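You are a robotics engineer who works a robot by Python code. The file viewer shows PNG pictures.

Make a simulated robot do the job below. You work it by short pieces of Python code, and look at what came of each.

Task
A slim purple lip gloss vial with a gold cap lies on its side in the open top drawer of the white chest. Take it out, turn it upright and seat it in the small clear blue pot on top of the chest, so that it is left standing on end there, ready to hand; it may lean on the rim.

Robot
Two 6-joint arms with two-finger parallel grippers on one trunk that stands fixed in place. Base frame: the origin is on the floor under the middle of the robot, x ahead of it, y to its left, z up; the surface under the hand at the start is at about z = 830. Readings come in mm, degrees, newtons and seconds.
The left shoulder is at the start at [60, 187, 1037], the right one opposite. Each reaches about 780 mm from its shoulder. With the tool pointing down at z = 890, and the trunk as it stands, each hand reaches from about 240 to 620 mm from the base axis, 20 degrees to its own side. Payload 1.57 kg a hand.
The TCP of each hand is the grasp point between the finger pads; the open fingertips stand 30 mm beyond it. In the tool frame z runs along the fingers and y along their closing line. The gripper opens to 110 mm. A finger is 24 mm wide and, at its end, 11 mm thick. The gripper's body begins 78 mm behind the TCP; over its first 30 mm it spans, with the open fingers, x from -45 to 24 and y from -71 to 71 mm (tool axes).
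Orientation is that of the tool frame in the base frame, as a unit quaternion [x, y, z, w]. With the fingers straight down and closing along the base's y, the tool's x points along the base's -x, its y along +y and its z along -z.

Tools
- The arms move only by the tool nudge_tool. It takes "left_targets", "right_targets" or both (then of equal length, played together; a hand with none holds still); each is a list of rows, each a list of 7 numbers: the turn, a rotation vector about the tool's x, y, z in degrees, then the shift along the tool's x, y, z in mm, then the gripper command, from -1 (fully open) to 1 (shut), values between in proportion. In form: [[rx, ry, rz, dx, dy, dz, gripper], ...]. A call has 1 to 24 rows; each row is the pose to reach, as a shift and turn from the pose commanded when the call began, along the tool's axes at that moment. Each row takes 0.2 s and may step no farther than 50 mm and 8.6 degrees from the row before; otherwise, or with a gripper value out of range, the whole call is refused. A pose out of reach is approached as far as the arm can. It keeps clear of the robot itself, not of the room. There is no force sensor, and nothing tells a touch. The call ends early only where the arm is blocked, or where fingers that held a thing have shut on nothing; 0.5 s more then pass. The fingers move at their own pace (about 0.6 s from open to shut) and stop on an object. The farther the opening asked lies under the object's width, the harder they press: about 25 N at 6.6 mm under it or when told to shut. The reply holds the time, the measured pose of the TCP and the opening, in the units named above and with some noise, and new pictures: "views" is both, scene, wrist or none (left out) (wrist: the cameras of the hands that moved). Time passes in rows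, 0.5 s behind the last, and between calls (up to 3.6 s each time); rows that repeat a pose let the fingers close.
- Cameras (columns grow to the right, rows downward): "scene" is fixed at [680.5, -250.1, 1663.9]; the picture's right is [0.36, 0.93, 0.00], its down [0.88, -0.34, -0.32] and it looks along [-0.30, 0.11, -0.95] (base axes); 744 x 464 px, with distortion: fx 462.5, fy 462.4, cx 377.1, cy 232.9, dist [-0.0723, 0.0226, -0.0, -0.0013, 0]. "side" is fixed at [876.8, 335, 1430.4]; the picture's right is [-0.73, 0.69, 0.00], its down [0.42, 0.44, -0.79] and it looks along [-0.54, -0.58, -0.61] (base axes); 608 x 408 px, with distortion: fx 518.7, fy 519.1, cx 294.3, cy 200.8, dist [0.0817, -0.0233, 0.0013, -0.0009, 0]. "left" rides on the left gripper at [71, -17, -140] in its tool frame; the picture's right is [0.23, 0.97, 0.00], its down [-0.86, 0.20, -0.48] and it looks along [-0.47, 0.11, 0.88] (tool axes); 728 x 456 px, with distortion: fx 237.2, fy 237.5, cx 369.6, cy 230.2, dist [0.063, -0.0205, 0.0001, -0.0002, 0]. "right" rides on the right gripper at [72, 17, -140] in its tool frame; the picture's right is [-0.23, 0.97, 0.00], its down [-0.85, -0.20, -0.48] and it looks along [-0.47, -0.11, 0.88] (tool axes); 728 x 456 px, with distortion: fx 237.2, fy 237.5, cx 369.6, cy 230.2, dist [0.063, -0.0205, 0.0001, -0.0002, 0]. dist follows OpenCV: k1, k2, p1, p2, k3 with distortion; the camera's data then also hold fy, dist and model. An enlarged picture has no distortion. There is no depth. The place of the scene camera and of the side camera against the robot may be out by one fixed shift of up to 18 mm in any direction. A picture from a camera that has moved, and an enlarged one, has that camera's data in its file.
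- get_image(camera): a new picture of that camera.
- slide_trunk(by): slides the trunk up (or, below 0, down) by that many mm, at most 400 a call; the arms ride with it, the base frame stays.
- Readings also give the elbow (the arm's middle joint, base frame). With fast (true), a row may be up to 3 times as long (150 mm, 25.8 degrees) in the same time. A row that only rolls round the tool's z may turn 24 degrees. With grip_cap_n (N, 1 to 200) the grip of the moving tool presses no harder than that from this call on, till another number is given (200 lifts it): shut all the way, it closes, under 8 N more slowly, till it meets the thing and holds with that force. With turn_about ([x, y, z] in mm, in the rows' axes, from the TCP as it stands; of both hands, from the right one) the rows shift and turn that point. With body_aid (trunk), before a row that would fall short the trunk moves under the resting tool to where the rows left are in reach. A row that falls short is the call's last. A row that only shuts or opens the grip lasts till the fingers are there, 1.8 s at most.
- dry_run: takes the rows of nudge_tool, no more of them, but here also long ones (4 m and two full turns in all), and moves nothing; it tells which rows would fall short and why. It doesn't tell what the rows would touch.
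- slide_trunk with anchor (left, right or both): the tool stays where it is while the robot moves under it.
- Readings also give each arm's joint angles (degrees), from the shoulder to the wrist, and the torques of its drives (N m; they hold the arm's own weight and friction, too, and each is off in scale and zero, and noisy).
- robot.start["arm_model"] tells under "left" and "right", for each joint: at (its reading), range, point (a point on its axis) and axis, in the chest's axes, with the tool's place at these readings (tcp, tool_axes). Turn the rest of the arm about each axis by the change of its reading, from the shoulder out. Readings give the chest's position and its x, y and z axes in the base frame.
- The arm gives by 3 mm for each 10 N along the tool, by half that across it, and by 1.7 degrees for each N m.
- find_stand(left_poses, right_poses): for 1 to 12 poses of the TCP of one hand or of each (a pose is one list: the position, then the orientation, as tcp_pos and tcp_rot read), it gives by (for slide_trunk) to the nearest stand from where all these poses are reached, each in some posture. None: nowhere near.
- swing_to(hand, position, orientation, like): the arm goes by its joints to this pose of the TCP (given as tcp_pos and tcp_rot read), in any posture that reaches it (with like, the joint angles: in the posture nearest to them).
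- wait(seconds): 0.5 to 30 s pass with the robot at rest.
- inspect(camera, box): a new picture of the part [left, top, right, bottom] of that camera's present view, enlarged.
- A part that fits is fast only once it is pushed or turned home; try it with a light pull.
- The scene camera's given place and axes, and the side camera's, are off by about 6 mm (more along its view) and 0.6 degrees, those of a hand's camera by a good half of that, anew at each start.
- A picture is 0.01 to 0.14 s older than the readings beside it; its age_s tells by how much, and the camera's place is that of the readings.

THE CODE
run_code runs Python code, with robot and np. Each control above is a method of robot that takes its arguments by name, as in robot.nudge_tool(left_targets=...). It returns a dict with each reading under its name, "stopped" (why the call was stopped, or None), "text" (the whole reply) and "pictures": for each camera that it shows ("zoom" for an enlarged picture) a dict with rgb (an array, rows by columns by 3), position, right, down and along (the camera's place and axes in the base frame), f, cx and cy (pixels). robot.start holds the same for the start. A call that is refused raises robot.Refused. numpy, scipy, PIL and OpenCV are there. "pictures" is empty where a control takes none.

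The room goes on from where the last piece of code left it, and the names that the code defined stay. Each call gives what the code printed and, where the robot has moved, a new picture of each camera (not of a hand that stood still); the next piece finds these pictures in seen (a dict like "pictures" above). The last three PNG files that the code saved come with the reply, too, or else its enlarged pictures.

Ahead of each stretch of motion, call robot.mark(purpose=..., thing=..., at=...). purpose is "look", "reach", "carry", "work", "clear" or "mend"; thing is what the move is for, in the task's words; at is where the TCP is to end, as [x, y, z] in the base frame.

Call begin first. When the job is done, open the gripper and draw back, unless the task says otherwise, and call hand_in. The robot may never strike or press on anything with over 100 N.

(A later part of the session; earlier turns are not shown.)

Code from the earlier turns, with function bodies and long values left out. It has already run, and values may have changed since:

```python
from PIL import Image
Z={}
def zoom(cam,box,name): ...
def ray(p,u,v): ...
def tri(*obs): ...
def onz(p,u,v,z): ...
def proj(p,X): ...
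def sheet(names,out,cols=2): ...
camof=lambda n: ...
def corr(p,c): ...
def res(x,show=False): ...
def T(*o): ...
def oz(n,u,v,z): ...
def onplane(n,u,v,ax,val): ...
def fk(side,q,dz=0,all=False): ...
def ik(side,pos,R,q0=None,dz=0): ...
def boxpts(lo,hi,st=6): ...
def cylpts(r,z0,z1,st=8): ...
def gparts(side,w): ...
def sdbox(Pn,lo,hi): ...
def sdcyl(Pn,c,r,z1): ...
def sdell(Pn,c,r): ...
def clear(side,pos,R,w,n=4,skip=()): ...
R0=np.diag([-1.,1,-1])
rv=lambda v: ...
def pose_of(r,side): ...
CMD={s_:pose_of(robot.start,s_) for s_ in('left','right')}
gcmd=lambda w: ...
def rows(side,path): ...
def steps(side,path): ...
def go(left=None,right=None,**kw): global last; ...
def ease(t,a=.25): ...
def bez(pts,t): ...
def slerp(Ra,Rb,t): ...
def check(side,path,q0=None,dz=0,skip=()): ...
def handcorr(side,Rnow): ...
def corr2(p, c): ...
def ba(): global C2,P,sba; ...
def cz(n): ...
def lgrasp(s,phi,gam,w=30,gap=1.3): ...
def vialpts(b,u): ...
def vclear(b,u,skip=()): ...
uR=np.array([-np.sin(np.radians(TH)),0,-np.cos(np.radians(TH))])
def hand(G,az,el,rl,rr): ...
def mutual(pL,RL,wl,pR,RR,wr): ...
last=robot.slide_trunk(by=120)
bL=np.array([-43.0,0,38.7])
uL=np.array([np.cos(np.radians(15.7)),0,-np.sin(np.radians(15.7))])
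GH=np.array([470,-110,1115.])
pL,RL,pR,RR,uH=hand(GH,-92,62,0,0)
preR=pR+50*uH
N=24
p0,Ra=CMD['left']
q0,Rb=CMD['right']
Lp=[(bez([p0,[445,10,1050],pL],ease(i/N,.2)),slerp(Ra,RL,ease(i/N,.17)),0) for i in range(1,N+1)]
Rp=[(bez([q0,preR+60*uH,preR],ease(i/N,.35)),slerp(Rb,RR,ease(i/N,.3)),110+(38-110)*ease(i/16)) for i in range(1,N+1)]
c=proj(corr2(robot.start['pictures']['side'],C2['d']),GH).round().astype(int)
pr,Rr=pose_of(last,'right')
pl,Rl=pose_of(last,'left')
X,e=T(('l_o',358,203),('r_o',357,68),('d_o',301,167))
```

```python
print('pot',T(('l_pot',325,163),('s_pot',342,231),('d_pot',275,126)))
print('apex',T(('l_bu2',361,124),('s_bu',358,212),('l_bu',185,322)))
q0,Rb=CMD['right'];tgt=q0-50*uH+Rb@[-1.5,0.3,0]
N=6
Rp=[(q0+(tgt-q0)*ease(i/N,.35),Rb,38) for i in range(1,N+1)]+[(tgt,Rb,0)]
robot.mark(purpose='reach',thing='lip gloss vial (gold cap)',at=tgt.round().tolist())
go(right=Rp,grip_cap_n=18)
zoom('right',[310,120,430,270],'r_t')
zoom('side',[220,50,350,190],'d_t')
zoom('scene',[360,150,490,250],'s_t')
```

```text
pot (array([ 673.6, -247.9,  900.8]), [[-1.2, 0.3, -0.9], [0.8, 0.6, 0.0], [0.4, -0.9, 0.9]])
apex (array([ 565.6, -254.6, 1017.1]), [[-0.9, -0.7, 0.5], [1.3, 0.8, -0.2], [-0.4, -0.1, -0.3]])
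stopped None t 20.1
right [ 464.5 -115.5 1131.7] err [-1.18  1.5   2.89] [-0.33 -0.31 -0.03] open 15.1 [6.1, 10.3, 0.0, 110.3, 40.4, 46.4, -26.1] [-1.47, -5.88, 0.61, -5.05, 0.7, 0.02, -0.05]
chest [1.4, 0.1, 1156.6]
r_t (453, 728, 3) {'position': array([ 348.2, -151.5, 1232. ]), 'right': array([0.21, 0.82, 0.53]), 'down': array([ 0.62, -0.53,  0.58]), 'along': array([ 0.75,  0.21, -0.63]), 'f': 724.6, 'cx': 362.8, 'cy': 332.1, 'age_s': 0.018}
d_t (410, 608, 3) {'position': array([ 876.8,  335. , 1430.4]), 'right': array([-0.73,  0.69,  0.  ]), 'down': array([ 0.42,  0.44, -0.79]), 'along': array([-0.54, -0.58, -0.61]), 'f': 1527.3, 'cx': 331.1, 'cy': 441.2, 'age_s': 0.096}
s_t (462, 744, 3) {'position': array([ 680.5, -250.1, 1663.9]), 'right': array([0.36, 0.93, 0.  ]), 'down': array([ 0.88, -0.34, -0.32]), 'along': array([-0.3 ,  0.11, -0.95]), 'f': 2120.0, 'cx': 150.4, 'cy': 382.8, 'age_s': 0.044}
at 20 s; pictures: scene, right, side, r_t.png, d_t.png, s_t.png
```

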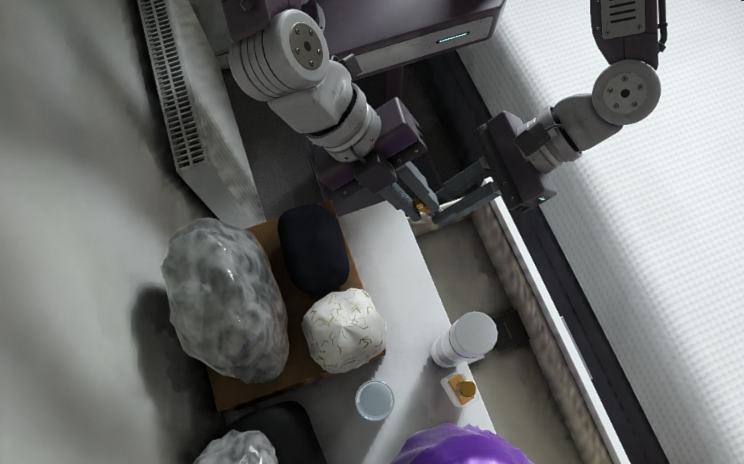

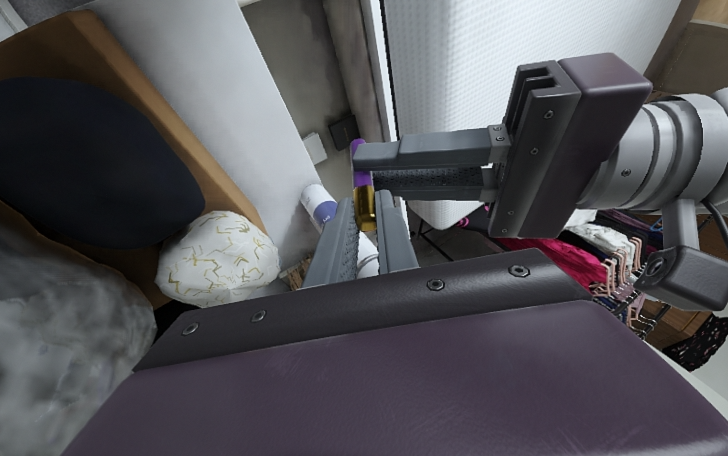

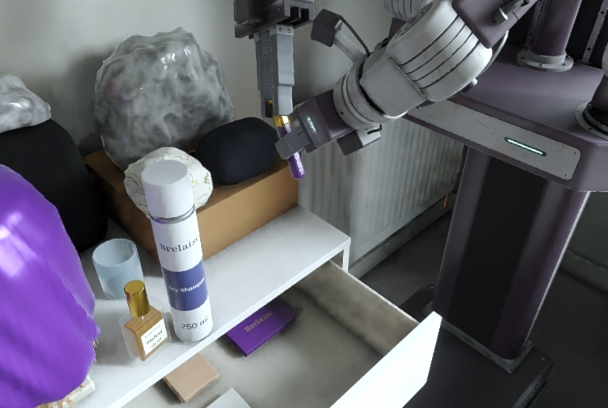

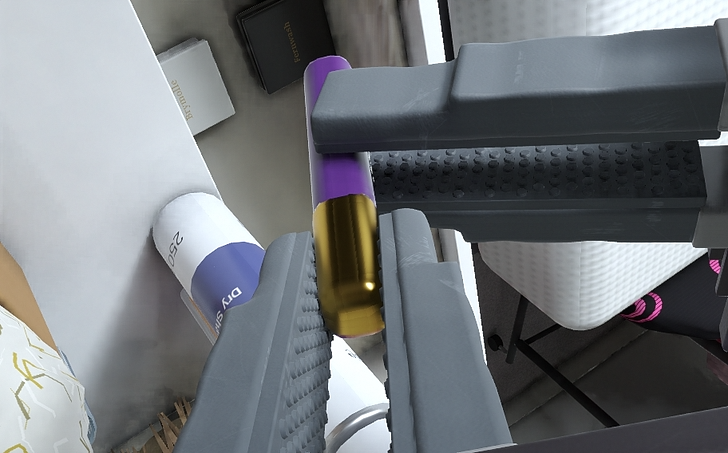

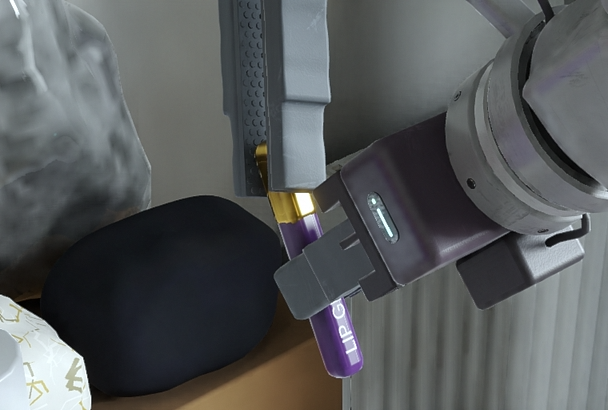

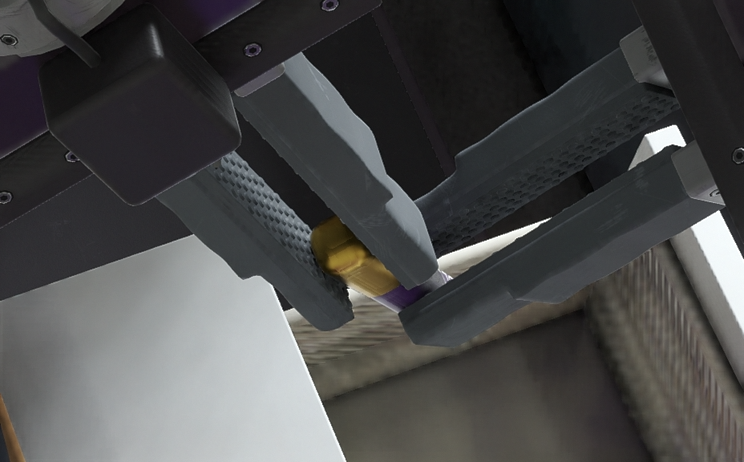

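```python
p0,Ra=CMD['left'];out=p0+np.array([-20,115,55.])
N=6
Lp=[(p0,Ra,55)]+[(bez([p0,p0-55*Ra[:,2],out],ease(i/N,.35)),Ra,55+55*i/N) for i in range(1,N+1)]
print(steps('left',Lp))
robot.mark(purpose='clear',thing='lip gloss vial',at=out.round().tolist())
go(left=Lp);print(last['right_opening'])
zoom('right',[310,120,430,270],'r_u')
zoom('side',[240,70,340,195],'d_u')
zoom('left',[290,110,480,270],'l_u')
```

```text
(np.float64(34.81836008525144), np.float64(0.0))
stopped None t 22.9
left [ 452.    51.  1142.4] err [0.45 1.75 1.1 ] [-0.19  0.23  0.05] open 110.0 [5.7, 27.5, 0.0, 89.6, 47.5, 76.9, 65.0] [-0.37, -9.35, 0.35, -4.87, 0.93, 0.35, 0.02]
chest [1.5, -0.0, 1156.7]
15.1
r_u (453, 728, 3) {'position': array([ 347.3, -150. , 1231.9]), 'right': array([0.21, 0.82, 0.53]), 'down': array([ 0.62, -0.53,  0.58]), 'along': array([ 0.75,  0.21, -0.62]), 'f': 724.6, 'cx': 362.8, 'cy': 332.1, 'age_s': 0.023}
d_u (410, 608, 3) {'position': array([ 876.8,  335. , 1430.4]), 'right': array([-0.73,  0.69,  0.  ]), 'down': array([ 0.42,  0.44, -0.79]), 'along': array([-0.54, -0.58, -0.61]), 'f': 1708.2, 'cx': 317.9, 'cy': 428.7, 'age_s': 0.101}
l_u (453, 728, 3) {'position': array([ 473.5,  102. , 1290. ]), 'right': array([-0.98, -0.12,  0.17]), 'down': array([-0.17,  0.94, -0.29]), 'along': array([-0.12, -0.31, -0.94]), 'f': 680.4, 'cx': 320.8, 'cy': 339.5, 'age_s': 0.04}
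at 23 s; pictures: scene, left, side, r_u.png, d_u.png, l_u.png
```

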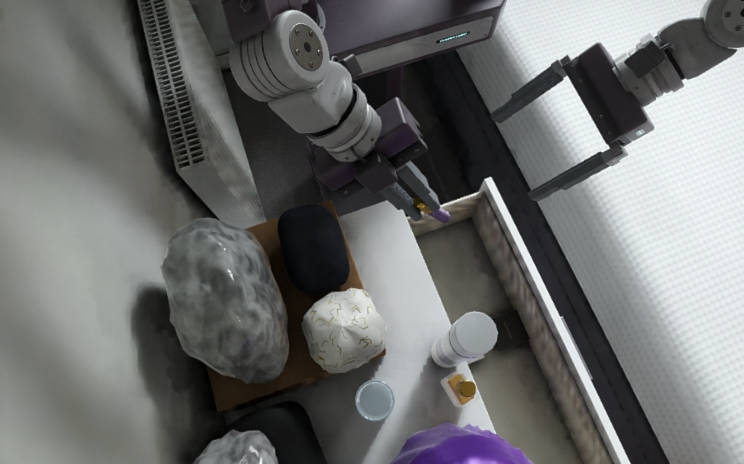

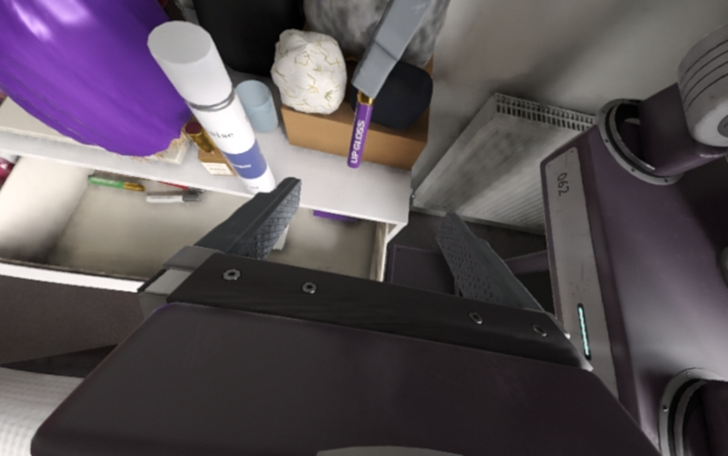

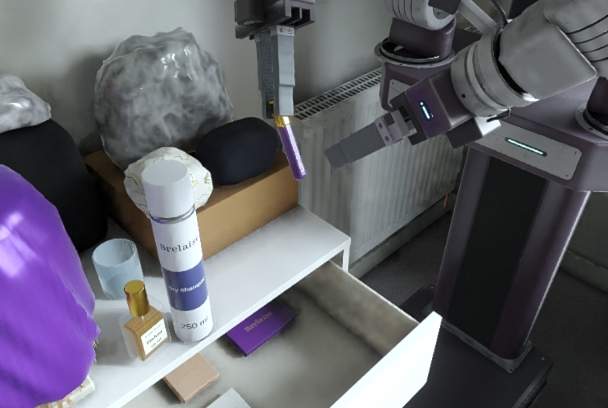

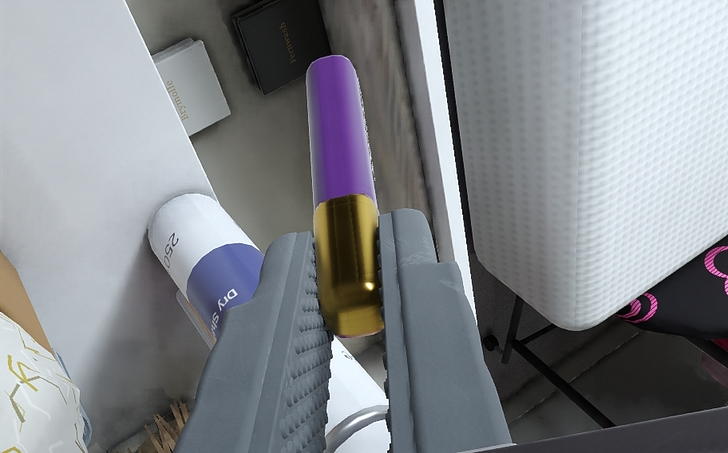

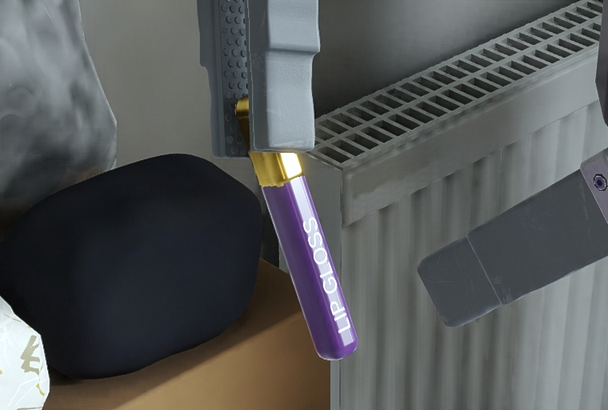

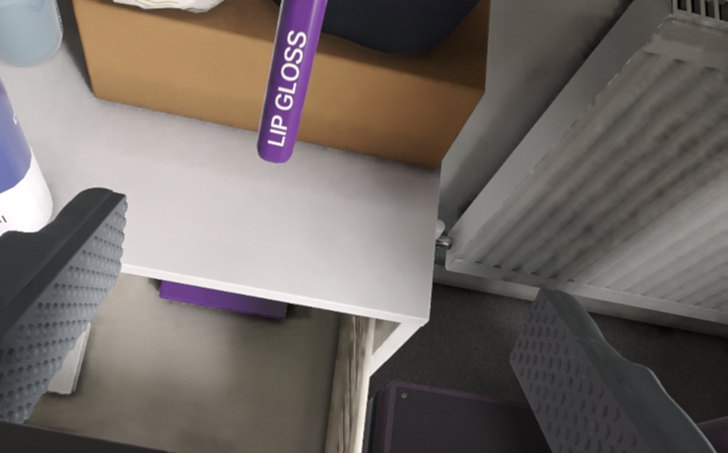

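```python
pr,Rr=pose_of(last,'right')
X,e=T(('r_u',330,72),('d_u',337,345),('l_u',274,150));f_=Rr.T@(X-pr);print(X,e,f_)
X2,e=T(('r_u',353,303),('d_u',261,113));c_=Rr.T@(X2-pr);print(X2,e,c_,(c_-f_)/np.linalg.norm(c_-f_),np.linalg.norm(c_-f_))
POT=np.array([673.0,-248.2])
bR=np.array([f_[0],0,f_[2]])-3.5*uR;print(bR)
RF=rv([0,0,-4])@rv([0,-20,0])@R0
foot=np.array([POT[0]+5,POT[1],925.]);pF=foot-RF@bR
q0,Rb=CMD['right'];N=18
Rp=[]
for i in range(1,N+1):
    t=ease(i/N,.25)
    R=rv([0,-9*np.sin(np.pi*t**1.6),0])@slerp(Rb,RF,ease(i/13,.3))
    Rp.append((bez([q0,[540,-215,1190],[672,-243,1175],pF],t),R,0))
check('right',Rp,last['right_joint angles'],120)
for p,R,w in Rp: print((p+R@bR).round(),vclear(p+R@bR,R@uR))
print(robot.dry_run(right_targets=rows('right',Rp+[(pF-[0,0,45],RF,0),(pF-[0,0,92],RF,0)]))['text'])
check('right',[(pF-[0,0,91],RF,32)],None,120)
```

```text
[ 472.3  -63.1 1033.8] [[1.5, -1.1, 0.4], [-0.3, 0.0, 0.3], [-1.1, 1.1, -0.7]] [ 32.67   0.24 104.79]
[ 472.3 -107.8 1120.3] [[-0.8, 1.1, -0.5], [0.8, -1.1, 0.5]] [-2.51  1.32 14.01] [-0.36  0.01 -0.93] 97.36703754351365
[ 33.87   0.   108.08]
[ 468. -119. 1130.] [  7.  11. 109.  40.  47. -26.] 0.0 0 [(123.9, 'fing', 'can'), (124.6, 'fing', 'pouch')]
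[ 473. -126. 1135.] [  7.  12. 107.  38.  48. -24.] 0.0 0 [(119.2, 'fing', 'can'), (120.6, 'fing', 'bundle')]
[ 483. -138. 1141.] [  7.  13. 103.  34.  49. -22.] 0.0 0 [(111.4, 'fing', 'can'), (115.4, 'fing', 'bundle')]
[ 498. -152. 1149.] [  8.  15.  98.  30.  51. -19.] 0.0 0 [(101.3, 'fing', 'can'), (110.9, 'fing', 'bundle')]
[ 517. -169. 1156.] [  8.  17.  92.  26.  52. -16.] 0.0 0 [(90.9, 'fing', 'can'), (106.2, 'fing', 'bundle')]
[ 537. -183. 1161.] [  8.  20.  86.  22.  53. -14.] 0.0 0 [(83.3, 'fing', 'can'), (105.3, 'fing', 'bundle')]
[ 557. -196. 1163.] [  8.  23.  80.  18.  53. -12.] 0.0 0 [(78.7, 'fing', 'can'), (106.9, 'fing', 'bundle')]
[ 577. -208. 1162.] [  8.  27.  76.  14.  53. -10.] 0.0 0 [(76.7, 'fing', 'can'), (106.5, 'fing', 'bundle')]
[ 597. -217. 1158.] [ 7. 30. 71. 10. 52. -7.] 0.0 0 [(75.6, 'fing', 'can'), (102.7, 'fing', 'purple')]
[ 615. -225. 1150.] [ 6. 34. 66.  7. 51. -5.] 0.0 0 [(75.8, 'fing', 'can'), (84.1, 'fing', 'purple')]
[ 631. -232. 1139.] [ 6. 38. 62.  4. 51. -3.] 0.0 0 [(67.3, 'fing', 'purple'), (78.7, 'fing', 'can')]
[ 646. -237. 1125.] [ 6. 43. 56.  2. 53. -2.] 0.0 0 [(53.0, 'fing', 'purple'), (83.0, 'fing', 'can')]
[ 658. -242. 1107.] [ 6. 48. 49.  2. 55. -2.] 0.0 0 [(41.6, 'fing', 'purple'), (77.9, 'body', 'purple')]
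[ 666. -245. 1086.] [ 6. 54. 41.  1. 59. -2.] 0.0 0 [(33.9, 'fing', 'purple'), (56.6, 'body', 'purple')]
[ 671. -246. 1067.] [ 6. 60. 32.  1. 64. -2.] 0.0 0 [(30.2, 'fing', 'purple'), (43.0, 'body', 'purple')]
[ 672. -247. 1051.] [ 6. 67. 22.  1. 70. -2.] 0.0 0 [(29.2, 'fing', 'purple'), (38.1, 'body', 'purple')]
[ 673. -248. 1042.] [ 6. 71. 14.  1. 74. -2.] 1.1 0 [(29.2, 'fing', 'purple'), (35.9, 'body', 'purple')]
[ 673. -248. 1038.] [ 6. 72. 14.  1. 74. -2.] 1.7 0 [(29.3, 'fing', 'purple'), (35.3, 'body', 'purple')]
steps (np.float64(26.217361112849577), np.float64(3.343677799588619))
[ 475.  -67. 1030.] [(127.7, 'pouch'), (130.9, 'can')]
[ 480.  -76. 1033.] [(121.7, 'pouch'), (124.9, 'can')]
[ 491.  -91. 1038.] [(111.2, 'pouch'), (114.0, 'can')]
[ 507. -111. 1044.] [(94.9, 'bundle'), (96.6, 'pouch')]
[ 528. -133. 1049.] [(71.8, 'bundle'), (80.8, 'can')]
[ 550. -153. 1053.] [(54.8, 'bundle'), (67.3, 'can')]
[ 573. -172. 1054.] [(41.1, 'bundle'), (60.0, 'can')]
[ 596. -190. 1052.] [(34.6, 'bundle'), (60.1, 'can')]
[ 618. -205. 1047.] [(37.6, 'bundle'), (66.7, 'can')]
[ 637. -219. 1039.] [(44.1, 'bundle'), (77.1, 'can')]
[ 654. -229. 1028.] [(46.3, 'bundle'), (63.4, 'purple')]
[ 668. -237. 1014.] [(46.2, 'bundle'), (49.9, 'purple')]
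[ 677. -242.  995.] [(40.4, 'purple'), (47.5, 'bundle')]
[ 682. -245.  974.] [(35.5, 'purple'), (49.4, 'bundle')]
[ 682. -247.  954.] [(34.9, 'purple'), (49.2, 'bundle')]
[ 680. -248.  938.] [(36.3, 'purple'), (46.3, 'pot')]
[ 679. -248.  928.] [(37.9, 'purple'), (38.2, 'pot')]
[ 678. -248.  925.] [(35.6, 'pot'), (38.5, 'purple')]
every row is in reach
[ 673. -248.  947.] [ 6. 72. 34.  1. 54. -2.] 0.0 32 [(13.2, 'body', 'bundle'), (18.5, 'fing', 'pot')]
steps (np.float64(305.03819966322914), np.float64(28.24711911907093))
at 23 s; pictures: scene, side
```

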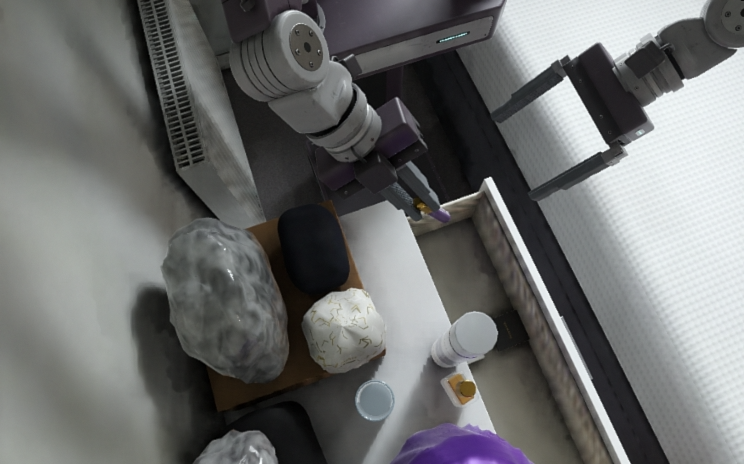

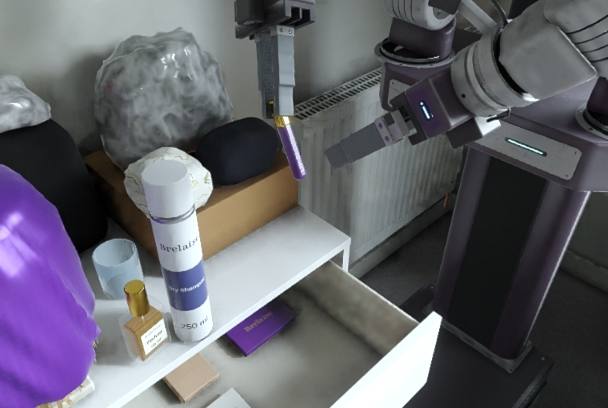

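```python
RA=rv([0,0,-4])@rv([0,-24,0])@R0
foot=np.array([POT[0]+2,POT[1],920.]);pA=foot-RA@bR
N=17;Rp=[]
for i in range(1,N+1):
    t=ease(i/N,.25)
    R=rv([0,-5*np.sin(np.pi*t**1.6),0])@slerp(Rb,RA,ease(i/13,.3))
    Rp.append((bez([q0,[540,-215,1190],[668,-243,1178],pA],t),R,0))
q=last['right_joint angles'];ok=True
for p,R,w in Rp:
    q,e=ik('right',p,R,q,120);a=clear('right',p,R,17,1)[0];b=vclear(p+R@bR,R@uR)[0]
    print(round(q[3]),round(e,1),a,b);ok&=(e<.1 and a[0]>25 and b[0]>25)
if ok:
    robot.mark(purpose='carry',thing='lip gloss vial to the blue pot',at=(pF-[0,0,91]).round().tolist())
    go(right=Rp)
    zoom('right',[300,90,430,250],'r_a')
    zoom('side',[60,140,200,320],'d_a')
    zoom('left',[205,20,320,150],'l_a')
```

```text
109 0.0 (123.7, 'fing', 'can') (127.5, 'pouch')
107 0.0 (118.4, 'fing', 'can') (121.0, 'pouch')
103 0.0 (109.8, 'fing', 'can') (109.6, 'pouch')
97 0.0 (99.1, 'fing', 'can') (90.4, 'bundle')
90 0.0 (89.0, 'fing', 'can') (67.6, 'bundle')
84 0.0 (82.4, 'fing', 'can') (50.9, 'bundle')
78 0.0 (78.7, 'fing', 'can') (39.0, 'bundle')
73 0.0 (77.0, 'fing', 'can') (35.2, 'bundle')
69 0.0 (76.0, 'fing', 'can') (38.7, 'bundle')
65 0.0 (77.1, 'fing', 'can') (42.4, 'bundle')
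61 0.0 (63.2, 'fing', 'purple') (41.4, 'bundle')
57 0.0 (51.2, 'fing', 'purple') (41.3, 'bundle')
54 0.0 (42.8, 'fing', 'purple') (41.7, 'purple')
51 0.0 (38.9, 'fing', 'purple') (39.7, 'purple')
50 0.0 (38.0, 'fing', 'purple') (40.3, 'purple')
50 0.0 (38.3, 'fing', 'purple') (36.5, 'pot')
50 0.0 (38.5, 'fing', 'purple') (33.6, 'pot')
stopped None t 26.6
right [ 661.7 -247.1 1035.7] err [-0.31  0.19  3.19] [ 0.12 -0.38  0.05] open 15.1 [6.0, 54.4, 0.0, 51.6, 1.2, 49.6, -2.5] [0.51, -11.14, 0.53, -5.45, 0.04, -0.57, -0.01]
chest [1.0, -0.9, 1157.3]
r_a (453, 728, 3) {'position': array([ 541. , -222.6, 1134.6]), 'right': array([0.28, 0.96, 0.1 ]), 'down': array([ 0.57, -0.24,  0.79]), 'along': array([ 0.78, -0.16, -0.61]), 'f': 683.9, 'cx': 377.0, 'cy': 396.4, 'age_s': 0.03}
d_a (410, 608, 3) {'position': array([ 876.8,  335. , 1430.4]), 'right': array([-0.73,  0.69,  0.  ]), 'down': array([ 0.42,  0.44, -0.79]), 'along': array([-0.54, -0.58, -0.61]), 'f': 1189.0, 'cx': 675.3, 'cy': 138.6, 'age_s': 0.074}
l_a (453, 728, 3) {'position': array([ 473. ,  102.3, 1290.5]), 'right': array([-0.98, -0.12,  0.17]), 'down': array([-0.17,  0.94, -0.29]), 'along': array([-0.12, -0.31, -0.94]), 'f': 862.0, 'cx': 741.5, 'cy': 736.4, 'age_s': 0.046}
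at 27 s; pictures: scene, right, side, r_a.png, d_a.png, l_a.png
```

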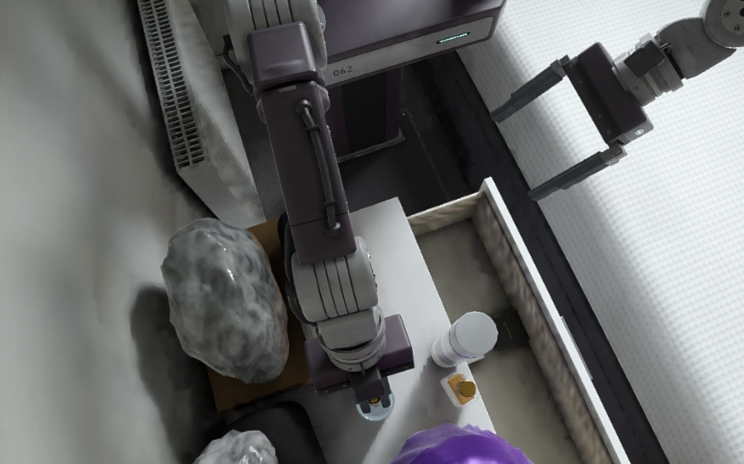

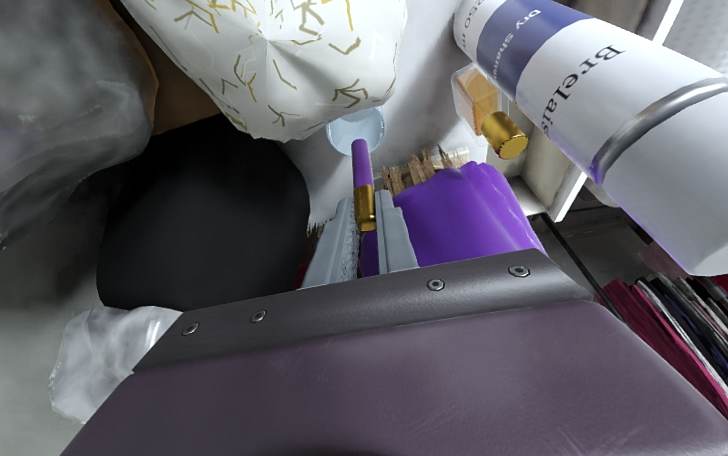

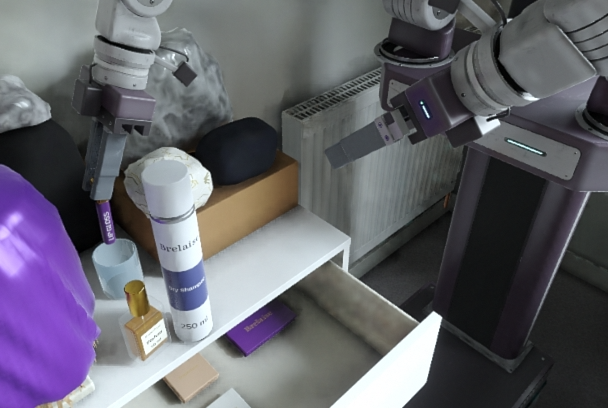

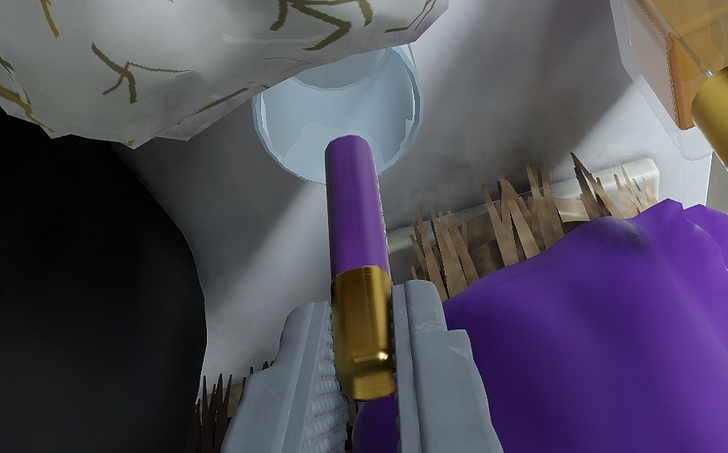

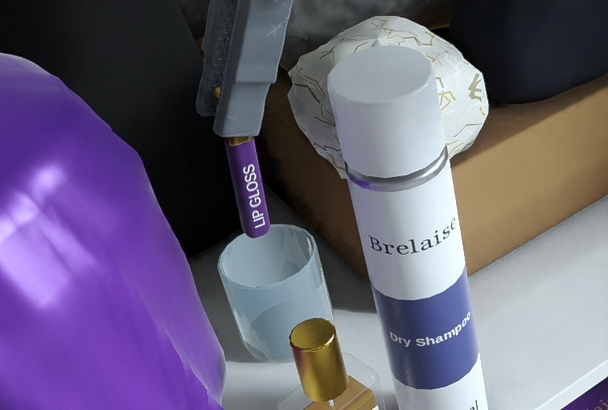

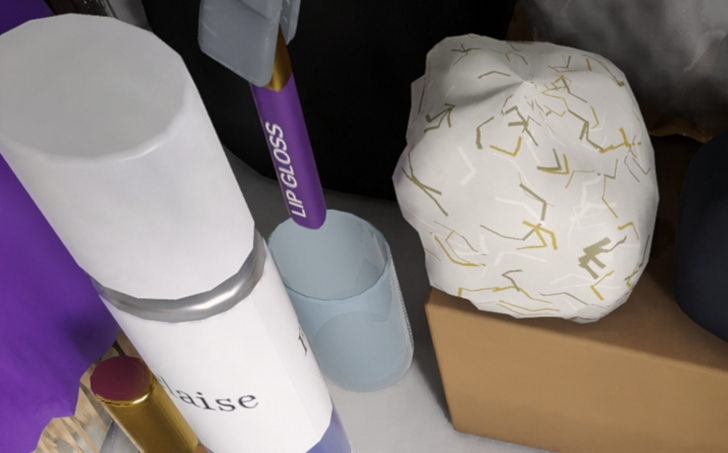

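```python
pr,Rr=pose_of(last,'right')
X,e=T(('r_a',349,151),('d_a',257,227),('l_a',309,215));print(X,e,Rr.T@(X-pr),'model foot',pr+Rr@bR)
print('rim',T(('r_a',337,103),('d_a',267,256),('l_a',329,255)))
print([oz('s_pot',u,v,835) for u,v in[(258,231),(433,231),(345,133),(345,320)]])
from PIL import ImageDraw
def circ(n,specs,out):
    im=Image.fromarray(Z[n]['rgb']);d=ImageDraw.Draw(im);p=cz(n)
    for r_,z,col in specs:
        for a in np.linspace(0,2*np.pi,48,endpoint=False):
            u,v=proj(p,[POT[0]+r_*np.cos(a),POT[1]+r_*np.sin(a),z]);d.ellipse([u-1,v-1,u+1,v+1],fill=col)
    im.save(out)
zoom('right',[315,95,395,165],'r_p');zoom('side',[85,230,155,305],'d_p')
sp=[(30.7,900,'red'),(26.3,833,'yellow'),(26.3,840,'lime')]
circ('r_p',sp,'r_p.png');circ('d_p',sp,'d_p.png');circ('l_pot',sp,'l_p.png')
```

```text
[ 674.8 -246.   926.5] [[0.8, 0.6, 0.4], [0.7, -0.4, 0.2], [-1.5, -0.2, -0.6]] [ 33.22   1.71 104.84] model foot [ 675.43 -247.75  923.27]
rim (array([ 672.9, -248.2,  899.4]), [[1.5, 0.1, 0.8], [0.3, -0.4, 0.4], [-1.7, 0.4, -1.2]])
[array([ 665. , -273.1,  835. ]), array([ 683.1, -224.2,  835. ]), array([ 647.9, -239.2,  835. ]), array([ 697.2, -257.3,  835. ])]
r_p (453, 728, 3) {'position': array([ 541. , -222.6, 1134.6]), 'right': array([0.28, 0.96, 0.1 ]), 'down': array([ 0.57, -0.24,  0.79]), 'along': array([ 0.78, -0.16, -0.61]), 'f': 1580.0, 'cx': 460.0, 'cy': 883.6, 'age_s': 0.03}
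d_p (410, 608, 3) {'position': array([ 876.8,  335. , 1430.4]), 'right': array([-0.73,  0.69,  0.  ]), 'down': array([ 0.42,  0.44, -0.79]), 'along': array([-0.54, -0.58, -0.61]), 'f': 2856.9, 'cx': 1252.1, 'cy': -157.9, 'age_s': 0.074}
at 27 s; pictures: r_p.png, d_p.png, l_p.png
```

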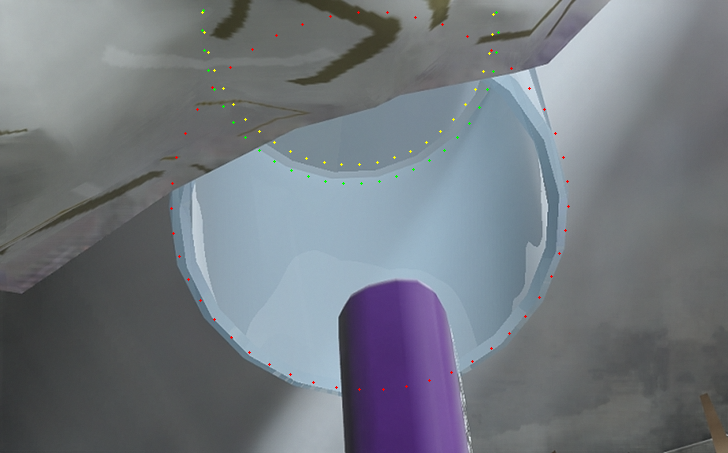

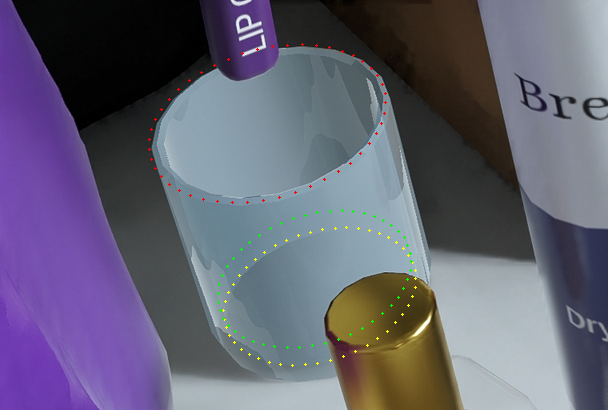

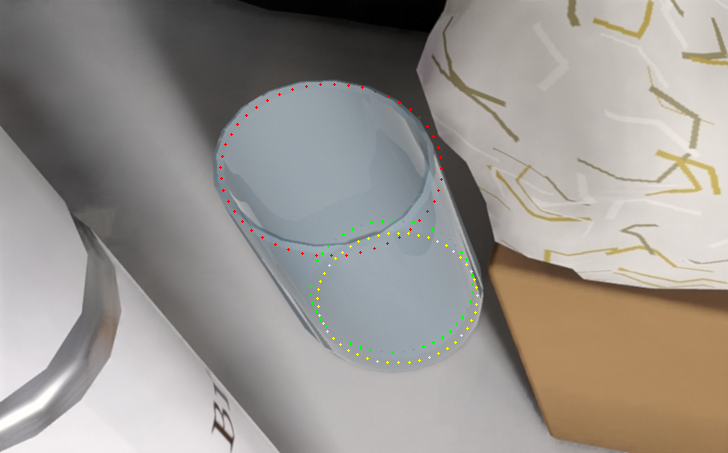

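```python
f0=np.array([POT[0]+2,POT[1],920.]);f1=np.array([POT[0]+5,POT[1]-.5,831.5])
N=9;Rp=[]
for i in range(1,N+1):
    t=1-(1-ease(i/N,.3))**1.25;R=slerp(RA,RF,t);Rp.append((f0+(f1-f0)*t-R@bR,R,0))
check('right',Rp,last['right_joint angles'],120)
robot.mark(purpose='carry',thing='lip gloss vial into the blue pot',at=Rp[-1][0].round().tolist())
go(right=Rp)
zoom('side',[60,120,220,320],'d_s')
zoom('left',[205,0,350,150],'l_s')
zoom('scene',[335,355,425,435],'s_s')
```

```text
[ 662. -247. 1029.] [ 6. 56. 50.  1. 50. -3.] 0.0 0 [(38.2, 'fing', 'purple'), (38.6, 'fing', 'bundle')]
[ 664. -247. 1020.] [ 6. 58. 49.  1. 50. -3.] 0.0 0 [(35.9, 'fing', 'bundle'), (37.2, 'fing', 'purple')]
[ 665. -248. 1005.] [ 6. 60. 47.  1. 50. -3.] 0.0 0 [(31.6, 'fing', 'bundle'), (35.6, 'fing', 'purple')]
[ 667. -248.  989.] [ 6. 63. 45.  1. 51. -2.] 0.0 0 [(27.7, 'fing', 'bundle'), (33.9, 'fing', 'purple')]
[ 669. -248.  974.] [ 6. 66. 42.  1. 51. -2.] 0.0 0 [(24.2, 'fing', 'bundle'), (31.0, 'body', 'bundle')]
[ 671. -248.  961.] [ 6. 68. 39.  1. 52. -2.] 0.0 0 [(21.4, 'fing', 'bundle'), (22.1, 'body', 'bundle')]
[ 672. -248.  951.] [ 6. 71. 36.  1. 53. -2.] 0.0 0 [(14.8, 'body', 'bundle'), (19.3, 'fing', 'bundle')]
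[ 673. -248.  946.] [ 6. 72. 35.  1. 53. -2.] 0.0 0 [(12.0, 'body', 'bundle'), (17.6, 'cam', 'bundle')]
[ 673. -248.  945.] [ 6. 72. 34.  1. 54. -2.] 0.0 0 [(11.4, 'body', 'bundle'), (16.6, 'cam', 'bundle')]
steps (np.float64(15.810120139755096), np.float64(0.7146750140710844))
stopped None t 28.7
right [ 672.6 -246.3  948.7] err [-0.27  2.04  4.05] [ 0.14 -0.42 -0.17] open 15.1 [5.9, 69.9, 0.0, 38.1, 1.0, 51.5, -2.4] [0.18, -10.19, 0.4, -4.21, 0.04, -0.26, 0.11]
chest [0.5, -0.7, 1157.4]
d_s (410, 608, 3) {'position': array([ 876.8,  335. , 1430.4]), 'right': array([-0.73,  0.69,  0.  ]), 'down': array([ 0.42,  0.44, -0.79]), 'along': array([-0.54, -0.58, -0.61]), 'f': 1068.6, 'cx': 617.3, 'cy': 165.7, 'age_s': 0.061}
l_s (453, 728, 3) {'position': array([ 471.3,  101.8, 1291.3]), 'right': array([-0.98, -0.12,  0.17]), 'down': array([-0.17,  0.94, -0.29]), 'along': array([-0.12, -0.31, -0.94]), 'f': 750.0, 'cx': 646.6, 'cy': 699.6, 'age_s': 0.033}
s_s (462, 744, 3) {'position': array([ 680.5, -250.1, 1663.9]), 'right': array([0.36, 0.93, 0.  ]), 'down': array([ 0.88, -0.34, -0.32]), 'along': array([-0.3 ,  0.11, -0.95]), 'f': 2594.1, 'cx': 354.4, 'cy': -688.5, 'age_s': 0.076}
at 29 s; pictures: scene, right, side, d_s.png, l_s.png, s_s.png
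```

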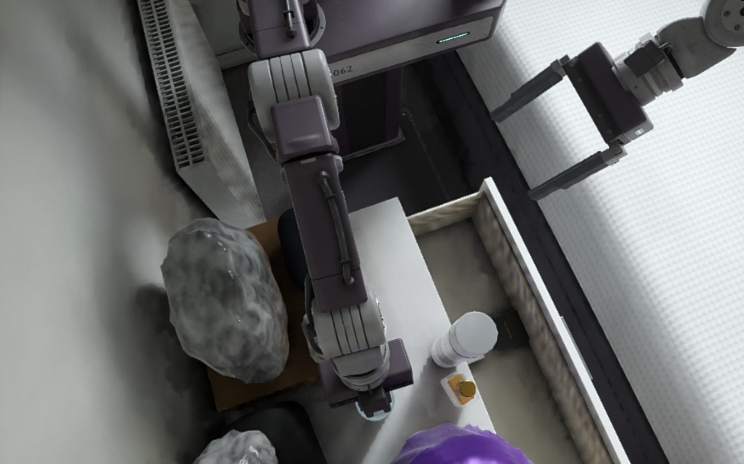

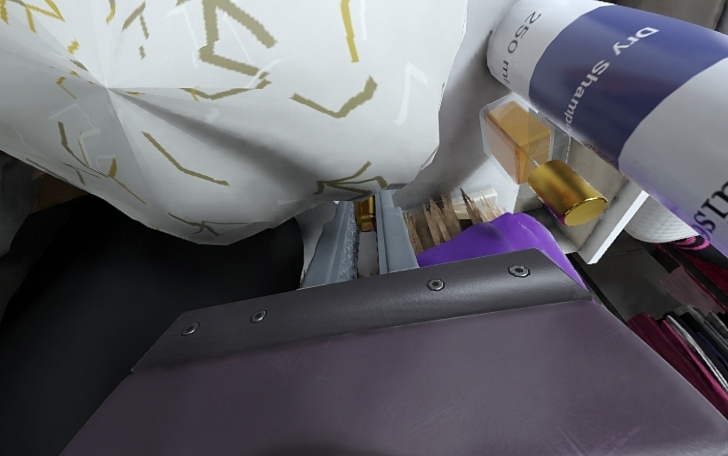

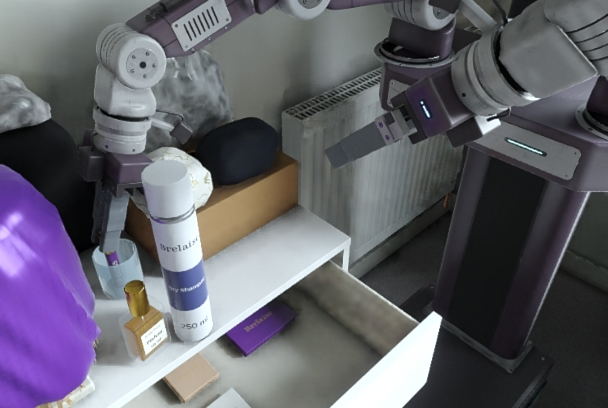

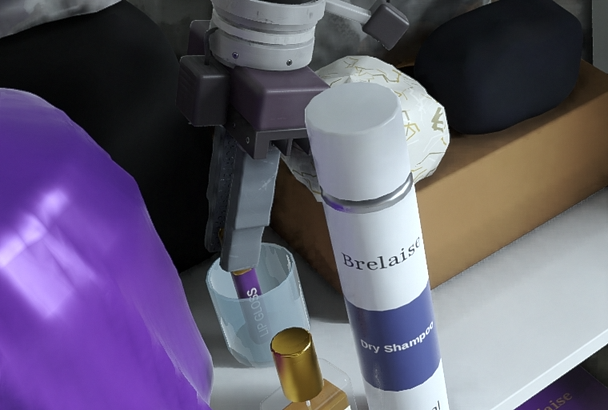

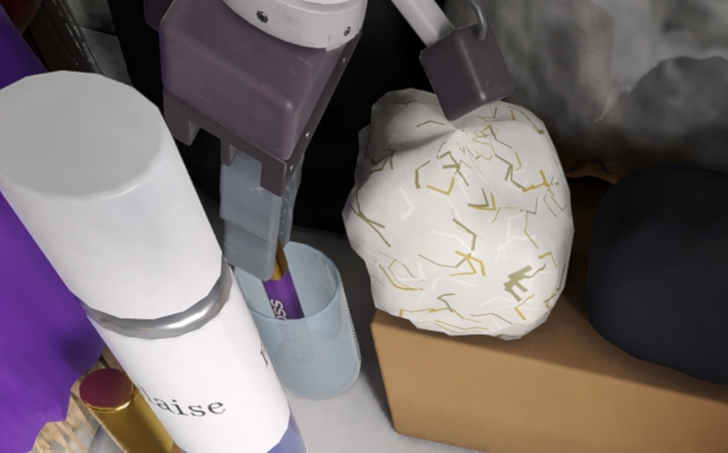

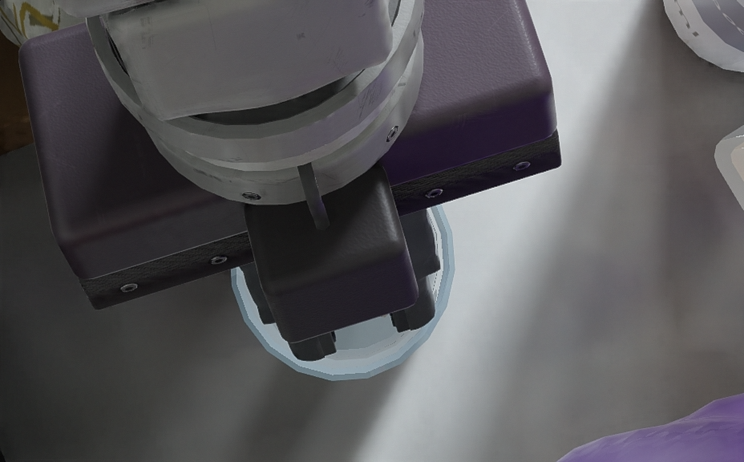

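```python
q0,Rb=CMD['right'];end=np.array([565,-235,1150.])
N=12
Rp=[(q0,Rb,22),(q0,Rb,36)]+[(bez([q0,q0+[0,0,135],end],ease(i/N,.35)),slerp(Rb,RA,ease(i/6,.3)),36+(40*max(0,(i-6)/6))) for i in range(1,N+1)]
q=last['right_joint angles'];ok=True
for p,R,w in Rp:
    q,e=ik('right',p,R,q,120);a=clear('right',p,R,w,1)[0];print(p.round(),round(q[3]),round(e,1),a);ok&=(e<.1 and a[0]>10)
if ok:
    robot.mark(purpose='clear',thing='lip gloss vial',at=end.tolist())
    go(right=Rp)
    zoom('side',[65,205,175,315],'d_e')
    zoom('left',[215,50,305,145],'l_e')
    zoom('scene',[330,360,430,440],'s_e')
```

```text
[ 673. -248.  945.] 34 0.0 (11.4, 'body', 'bundle')
[ 673. -248.  945.] 34 0.0 (11.4, 'body', 'bundle')
[ 673. -248.  949.] 36 0.0 (14.0, 'body', 'bundle')
[ 672. -248.  961.] 39 0.0 (22.2, 'body', 'bundle')
[ 671. -248.  981.] 42 0.0 (27.9, 'fing', 'bundle')
[ 666. -248. 1007.] 47 0.0 (33.4, 'fing', 'bundle')
[ 658. -246. 1036.] 51 0.0 (37.3, 'fing', 'bundle')
[ 646. -245. 1063.] 56 0.0 (43.4, 'fing', 'bundle')
[ 630. -243. 1089.] 60 0.0 (53.2, 'fing', 'bundle')
[ 611. -241. 1112.] 65 0.0 (63.8, 'fing', 'bundle')
[ 593. -238. 1129.] 70 0.0 (70.6, 'fing', 'can')
[ 578. -237. 1141.] 74 0.0 (72.7, 'fing', 'can')
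[ 568. -235. 1148.] 76 0.0 (74.1, 'fing', 'grey')
[ 565. -235. 1150.] 77 0.0 (71.7, 'fing', 'grey')
stopped None t 32.3
right [ 563.1 -233.  1153.2] err [-1.9  2.   3.2] [ 0.26 -0.49 -0.04] open 76.3 [5.7, 25.2, 0.0, 78.4, 1.2, 51.9, -2.1] [0.84, -7.38, 0.4, -5.63, 0.06, -0.46, -0.02]
chest [0.8, -0.1, 1157.2]
d_e (410, 608, 3) {'position': array([ 876.8,  335. , 1430.4]), 'right': array([-0.73,  0.69,  0.  ]), 'down': array([ 0.42,  0.44, -0.79]), 'along': array([-0.54, -0.58, -0.61]), 'f': 1949.1, 'cx': 950.1, 'cy': -15.3, 'age_s': 0.067}
l_e (453, 728, 3) {'position': array([ 471.8,  101.7, 1291.1]), 'right': array([-0.98, -0.12,  0.17]), 'down': array([-0.17,  0.94, -0.29]), 'along': array([-0.12, -0.31, -0.94]), 'f': 1171.3, 'cx': 889.9, 'cy': 862.2, 'age_s': 0.039}
s_e (462, 744, 3) {'position': array([ 680.5, -250.1, 1663.9]), 'right': array([0.36, 0.93, 0.  ]), 'down': array([ 0.88, -0.34, -0.32]), 'along': array([-0.3 ,  0.11, -0.95]), 'f': 2588.7, 'cx': 354.5, 'cy': -715.7, 'age_s': 0.082}
at 32 s; pictures: scene, right, side, d_e.png, l_e.png, s_e.png
```

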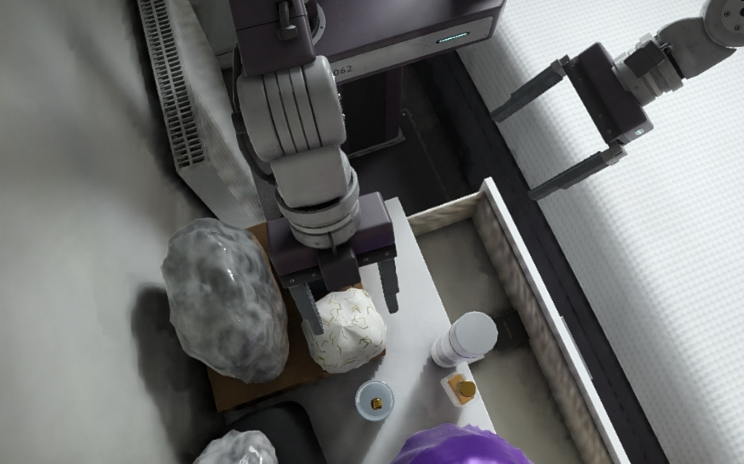

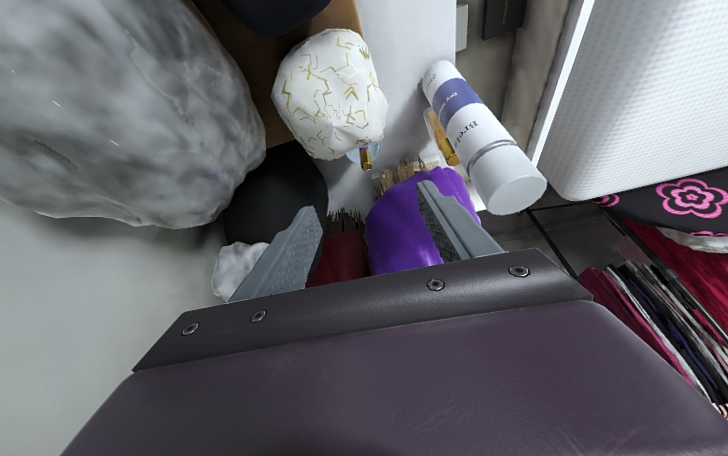

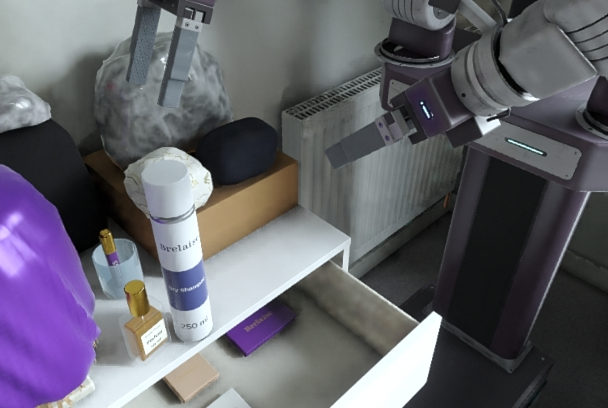

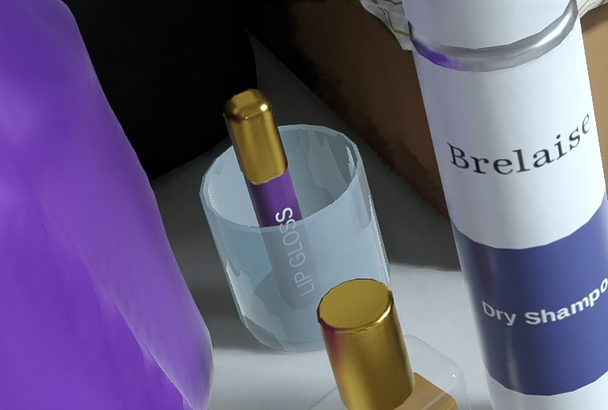

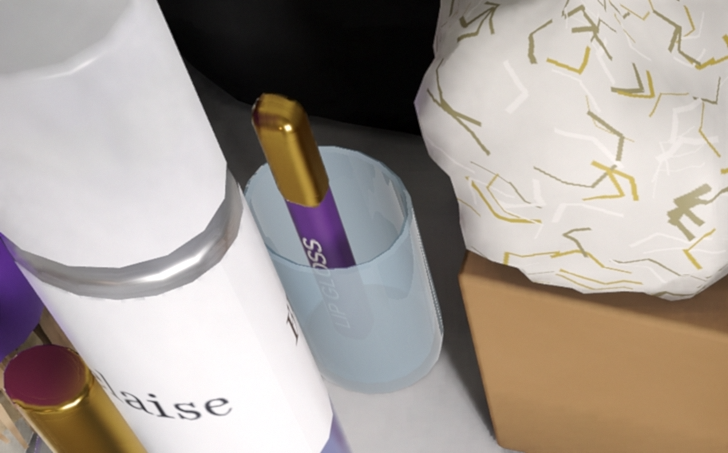

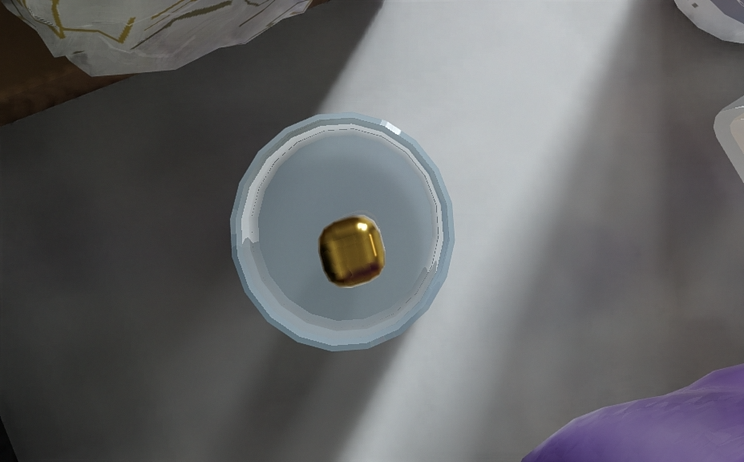

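Request:
hand_in()

```text
Handed in.
```

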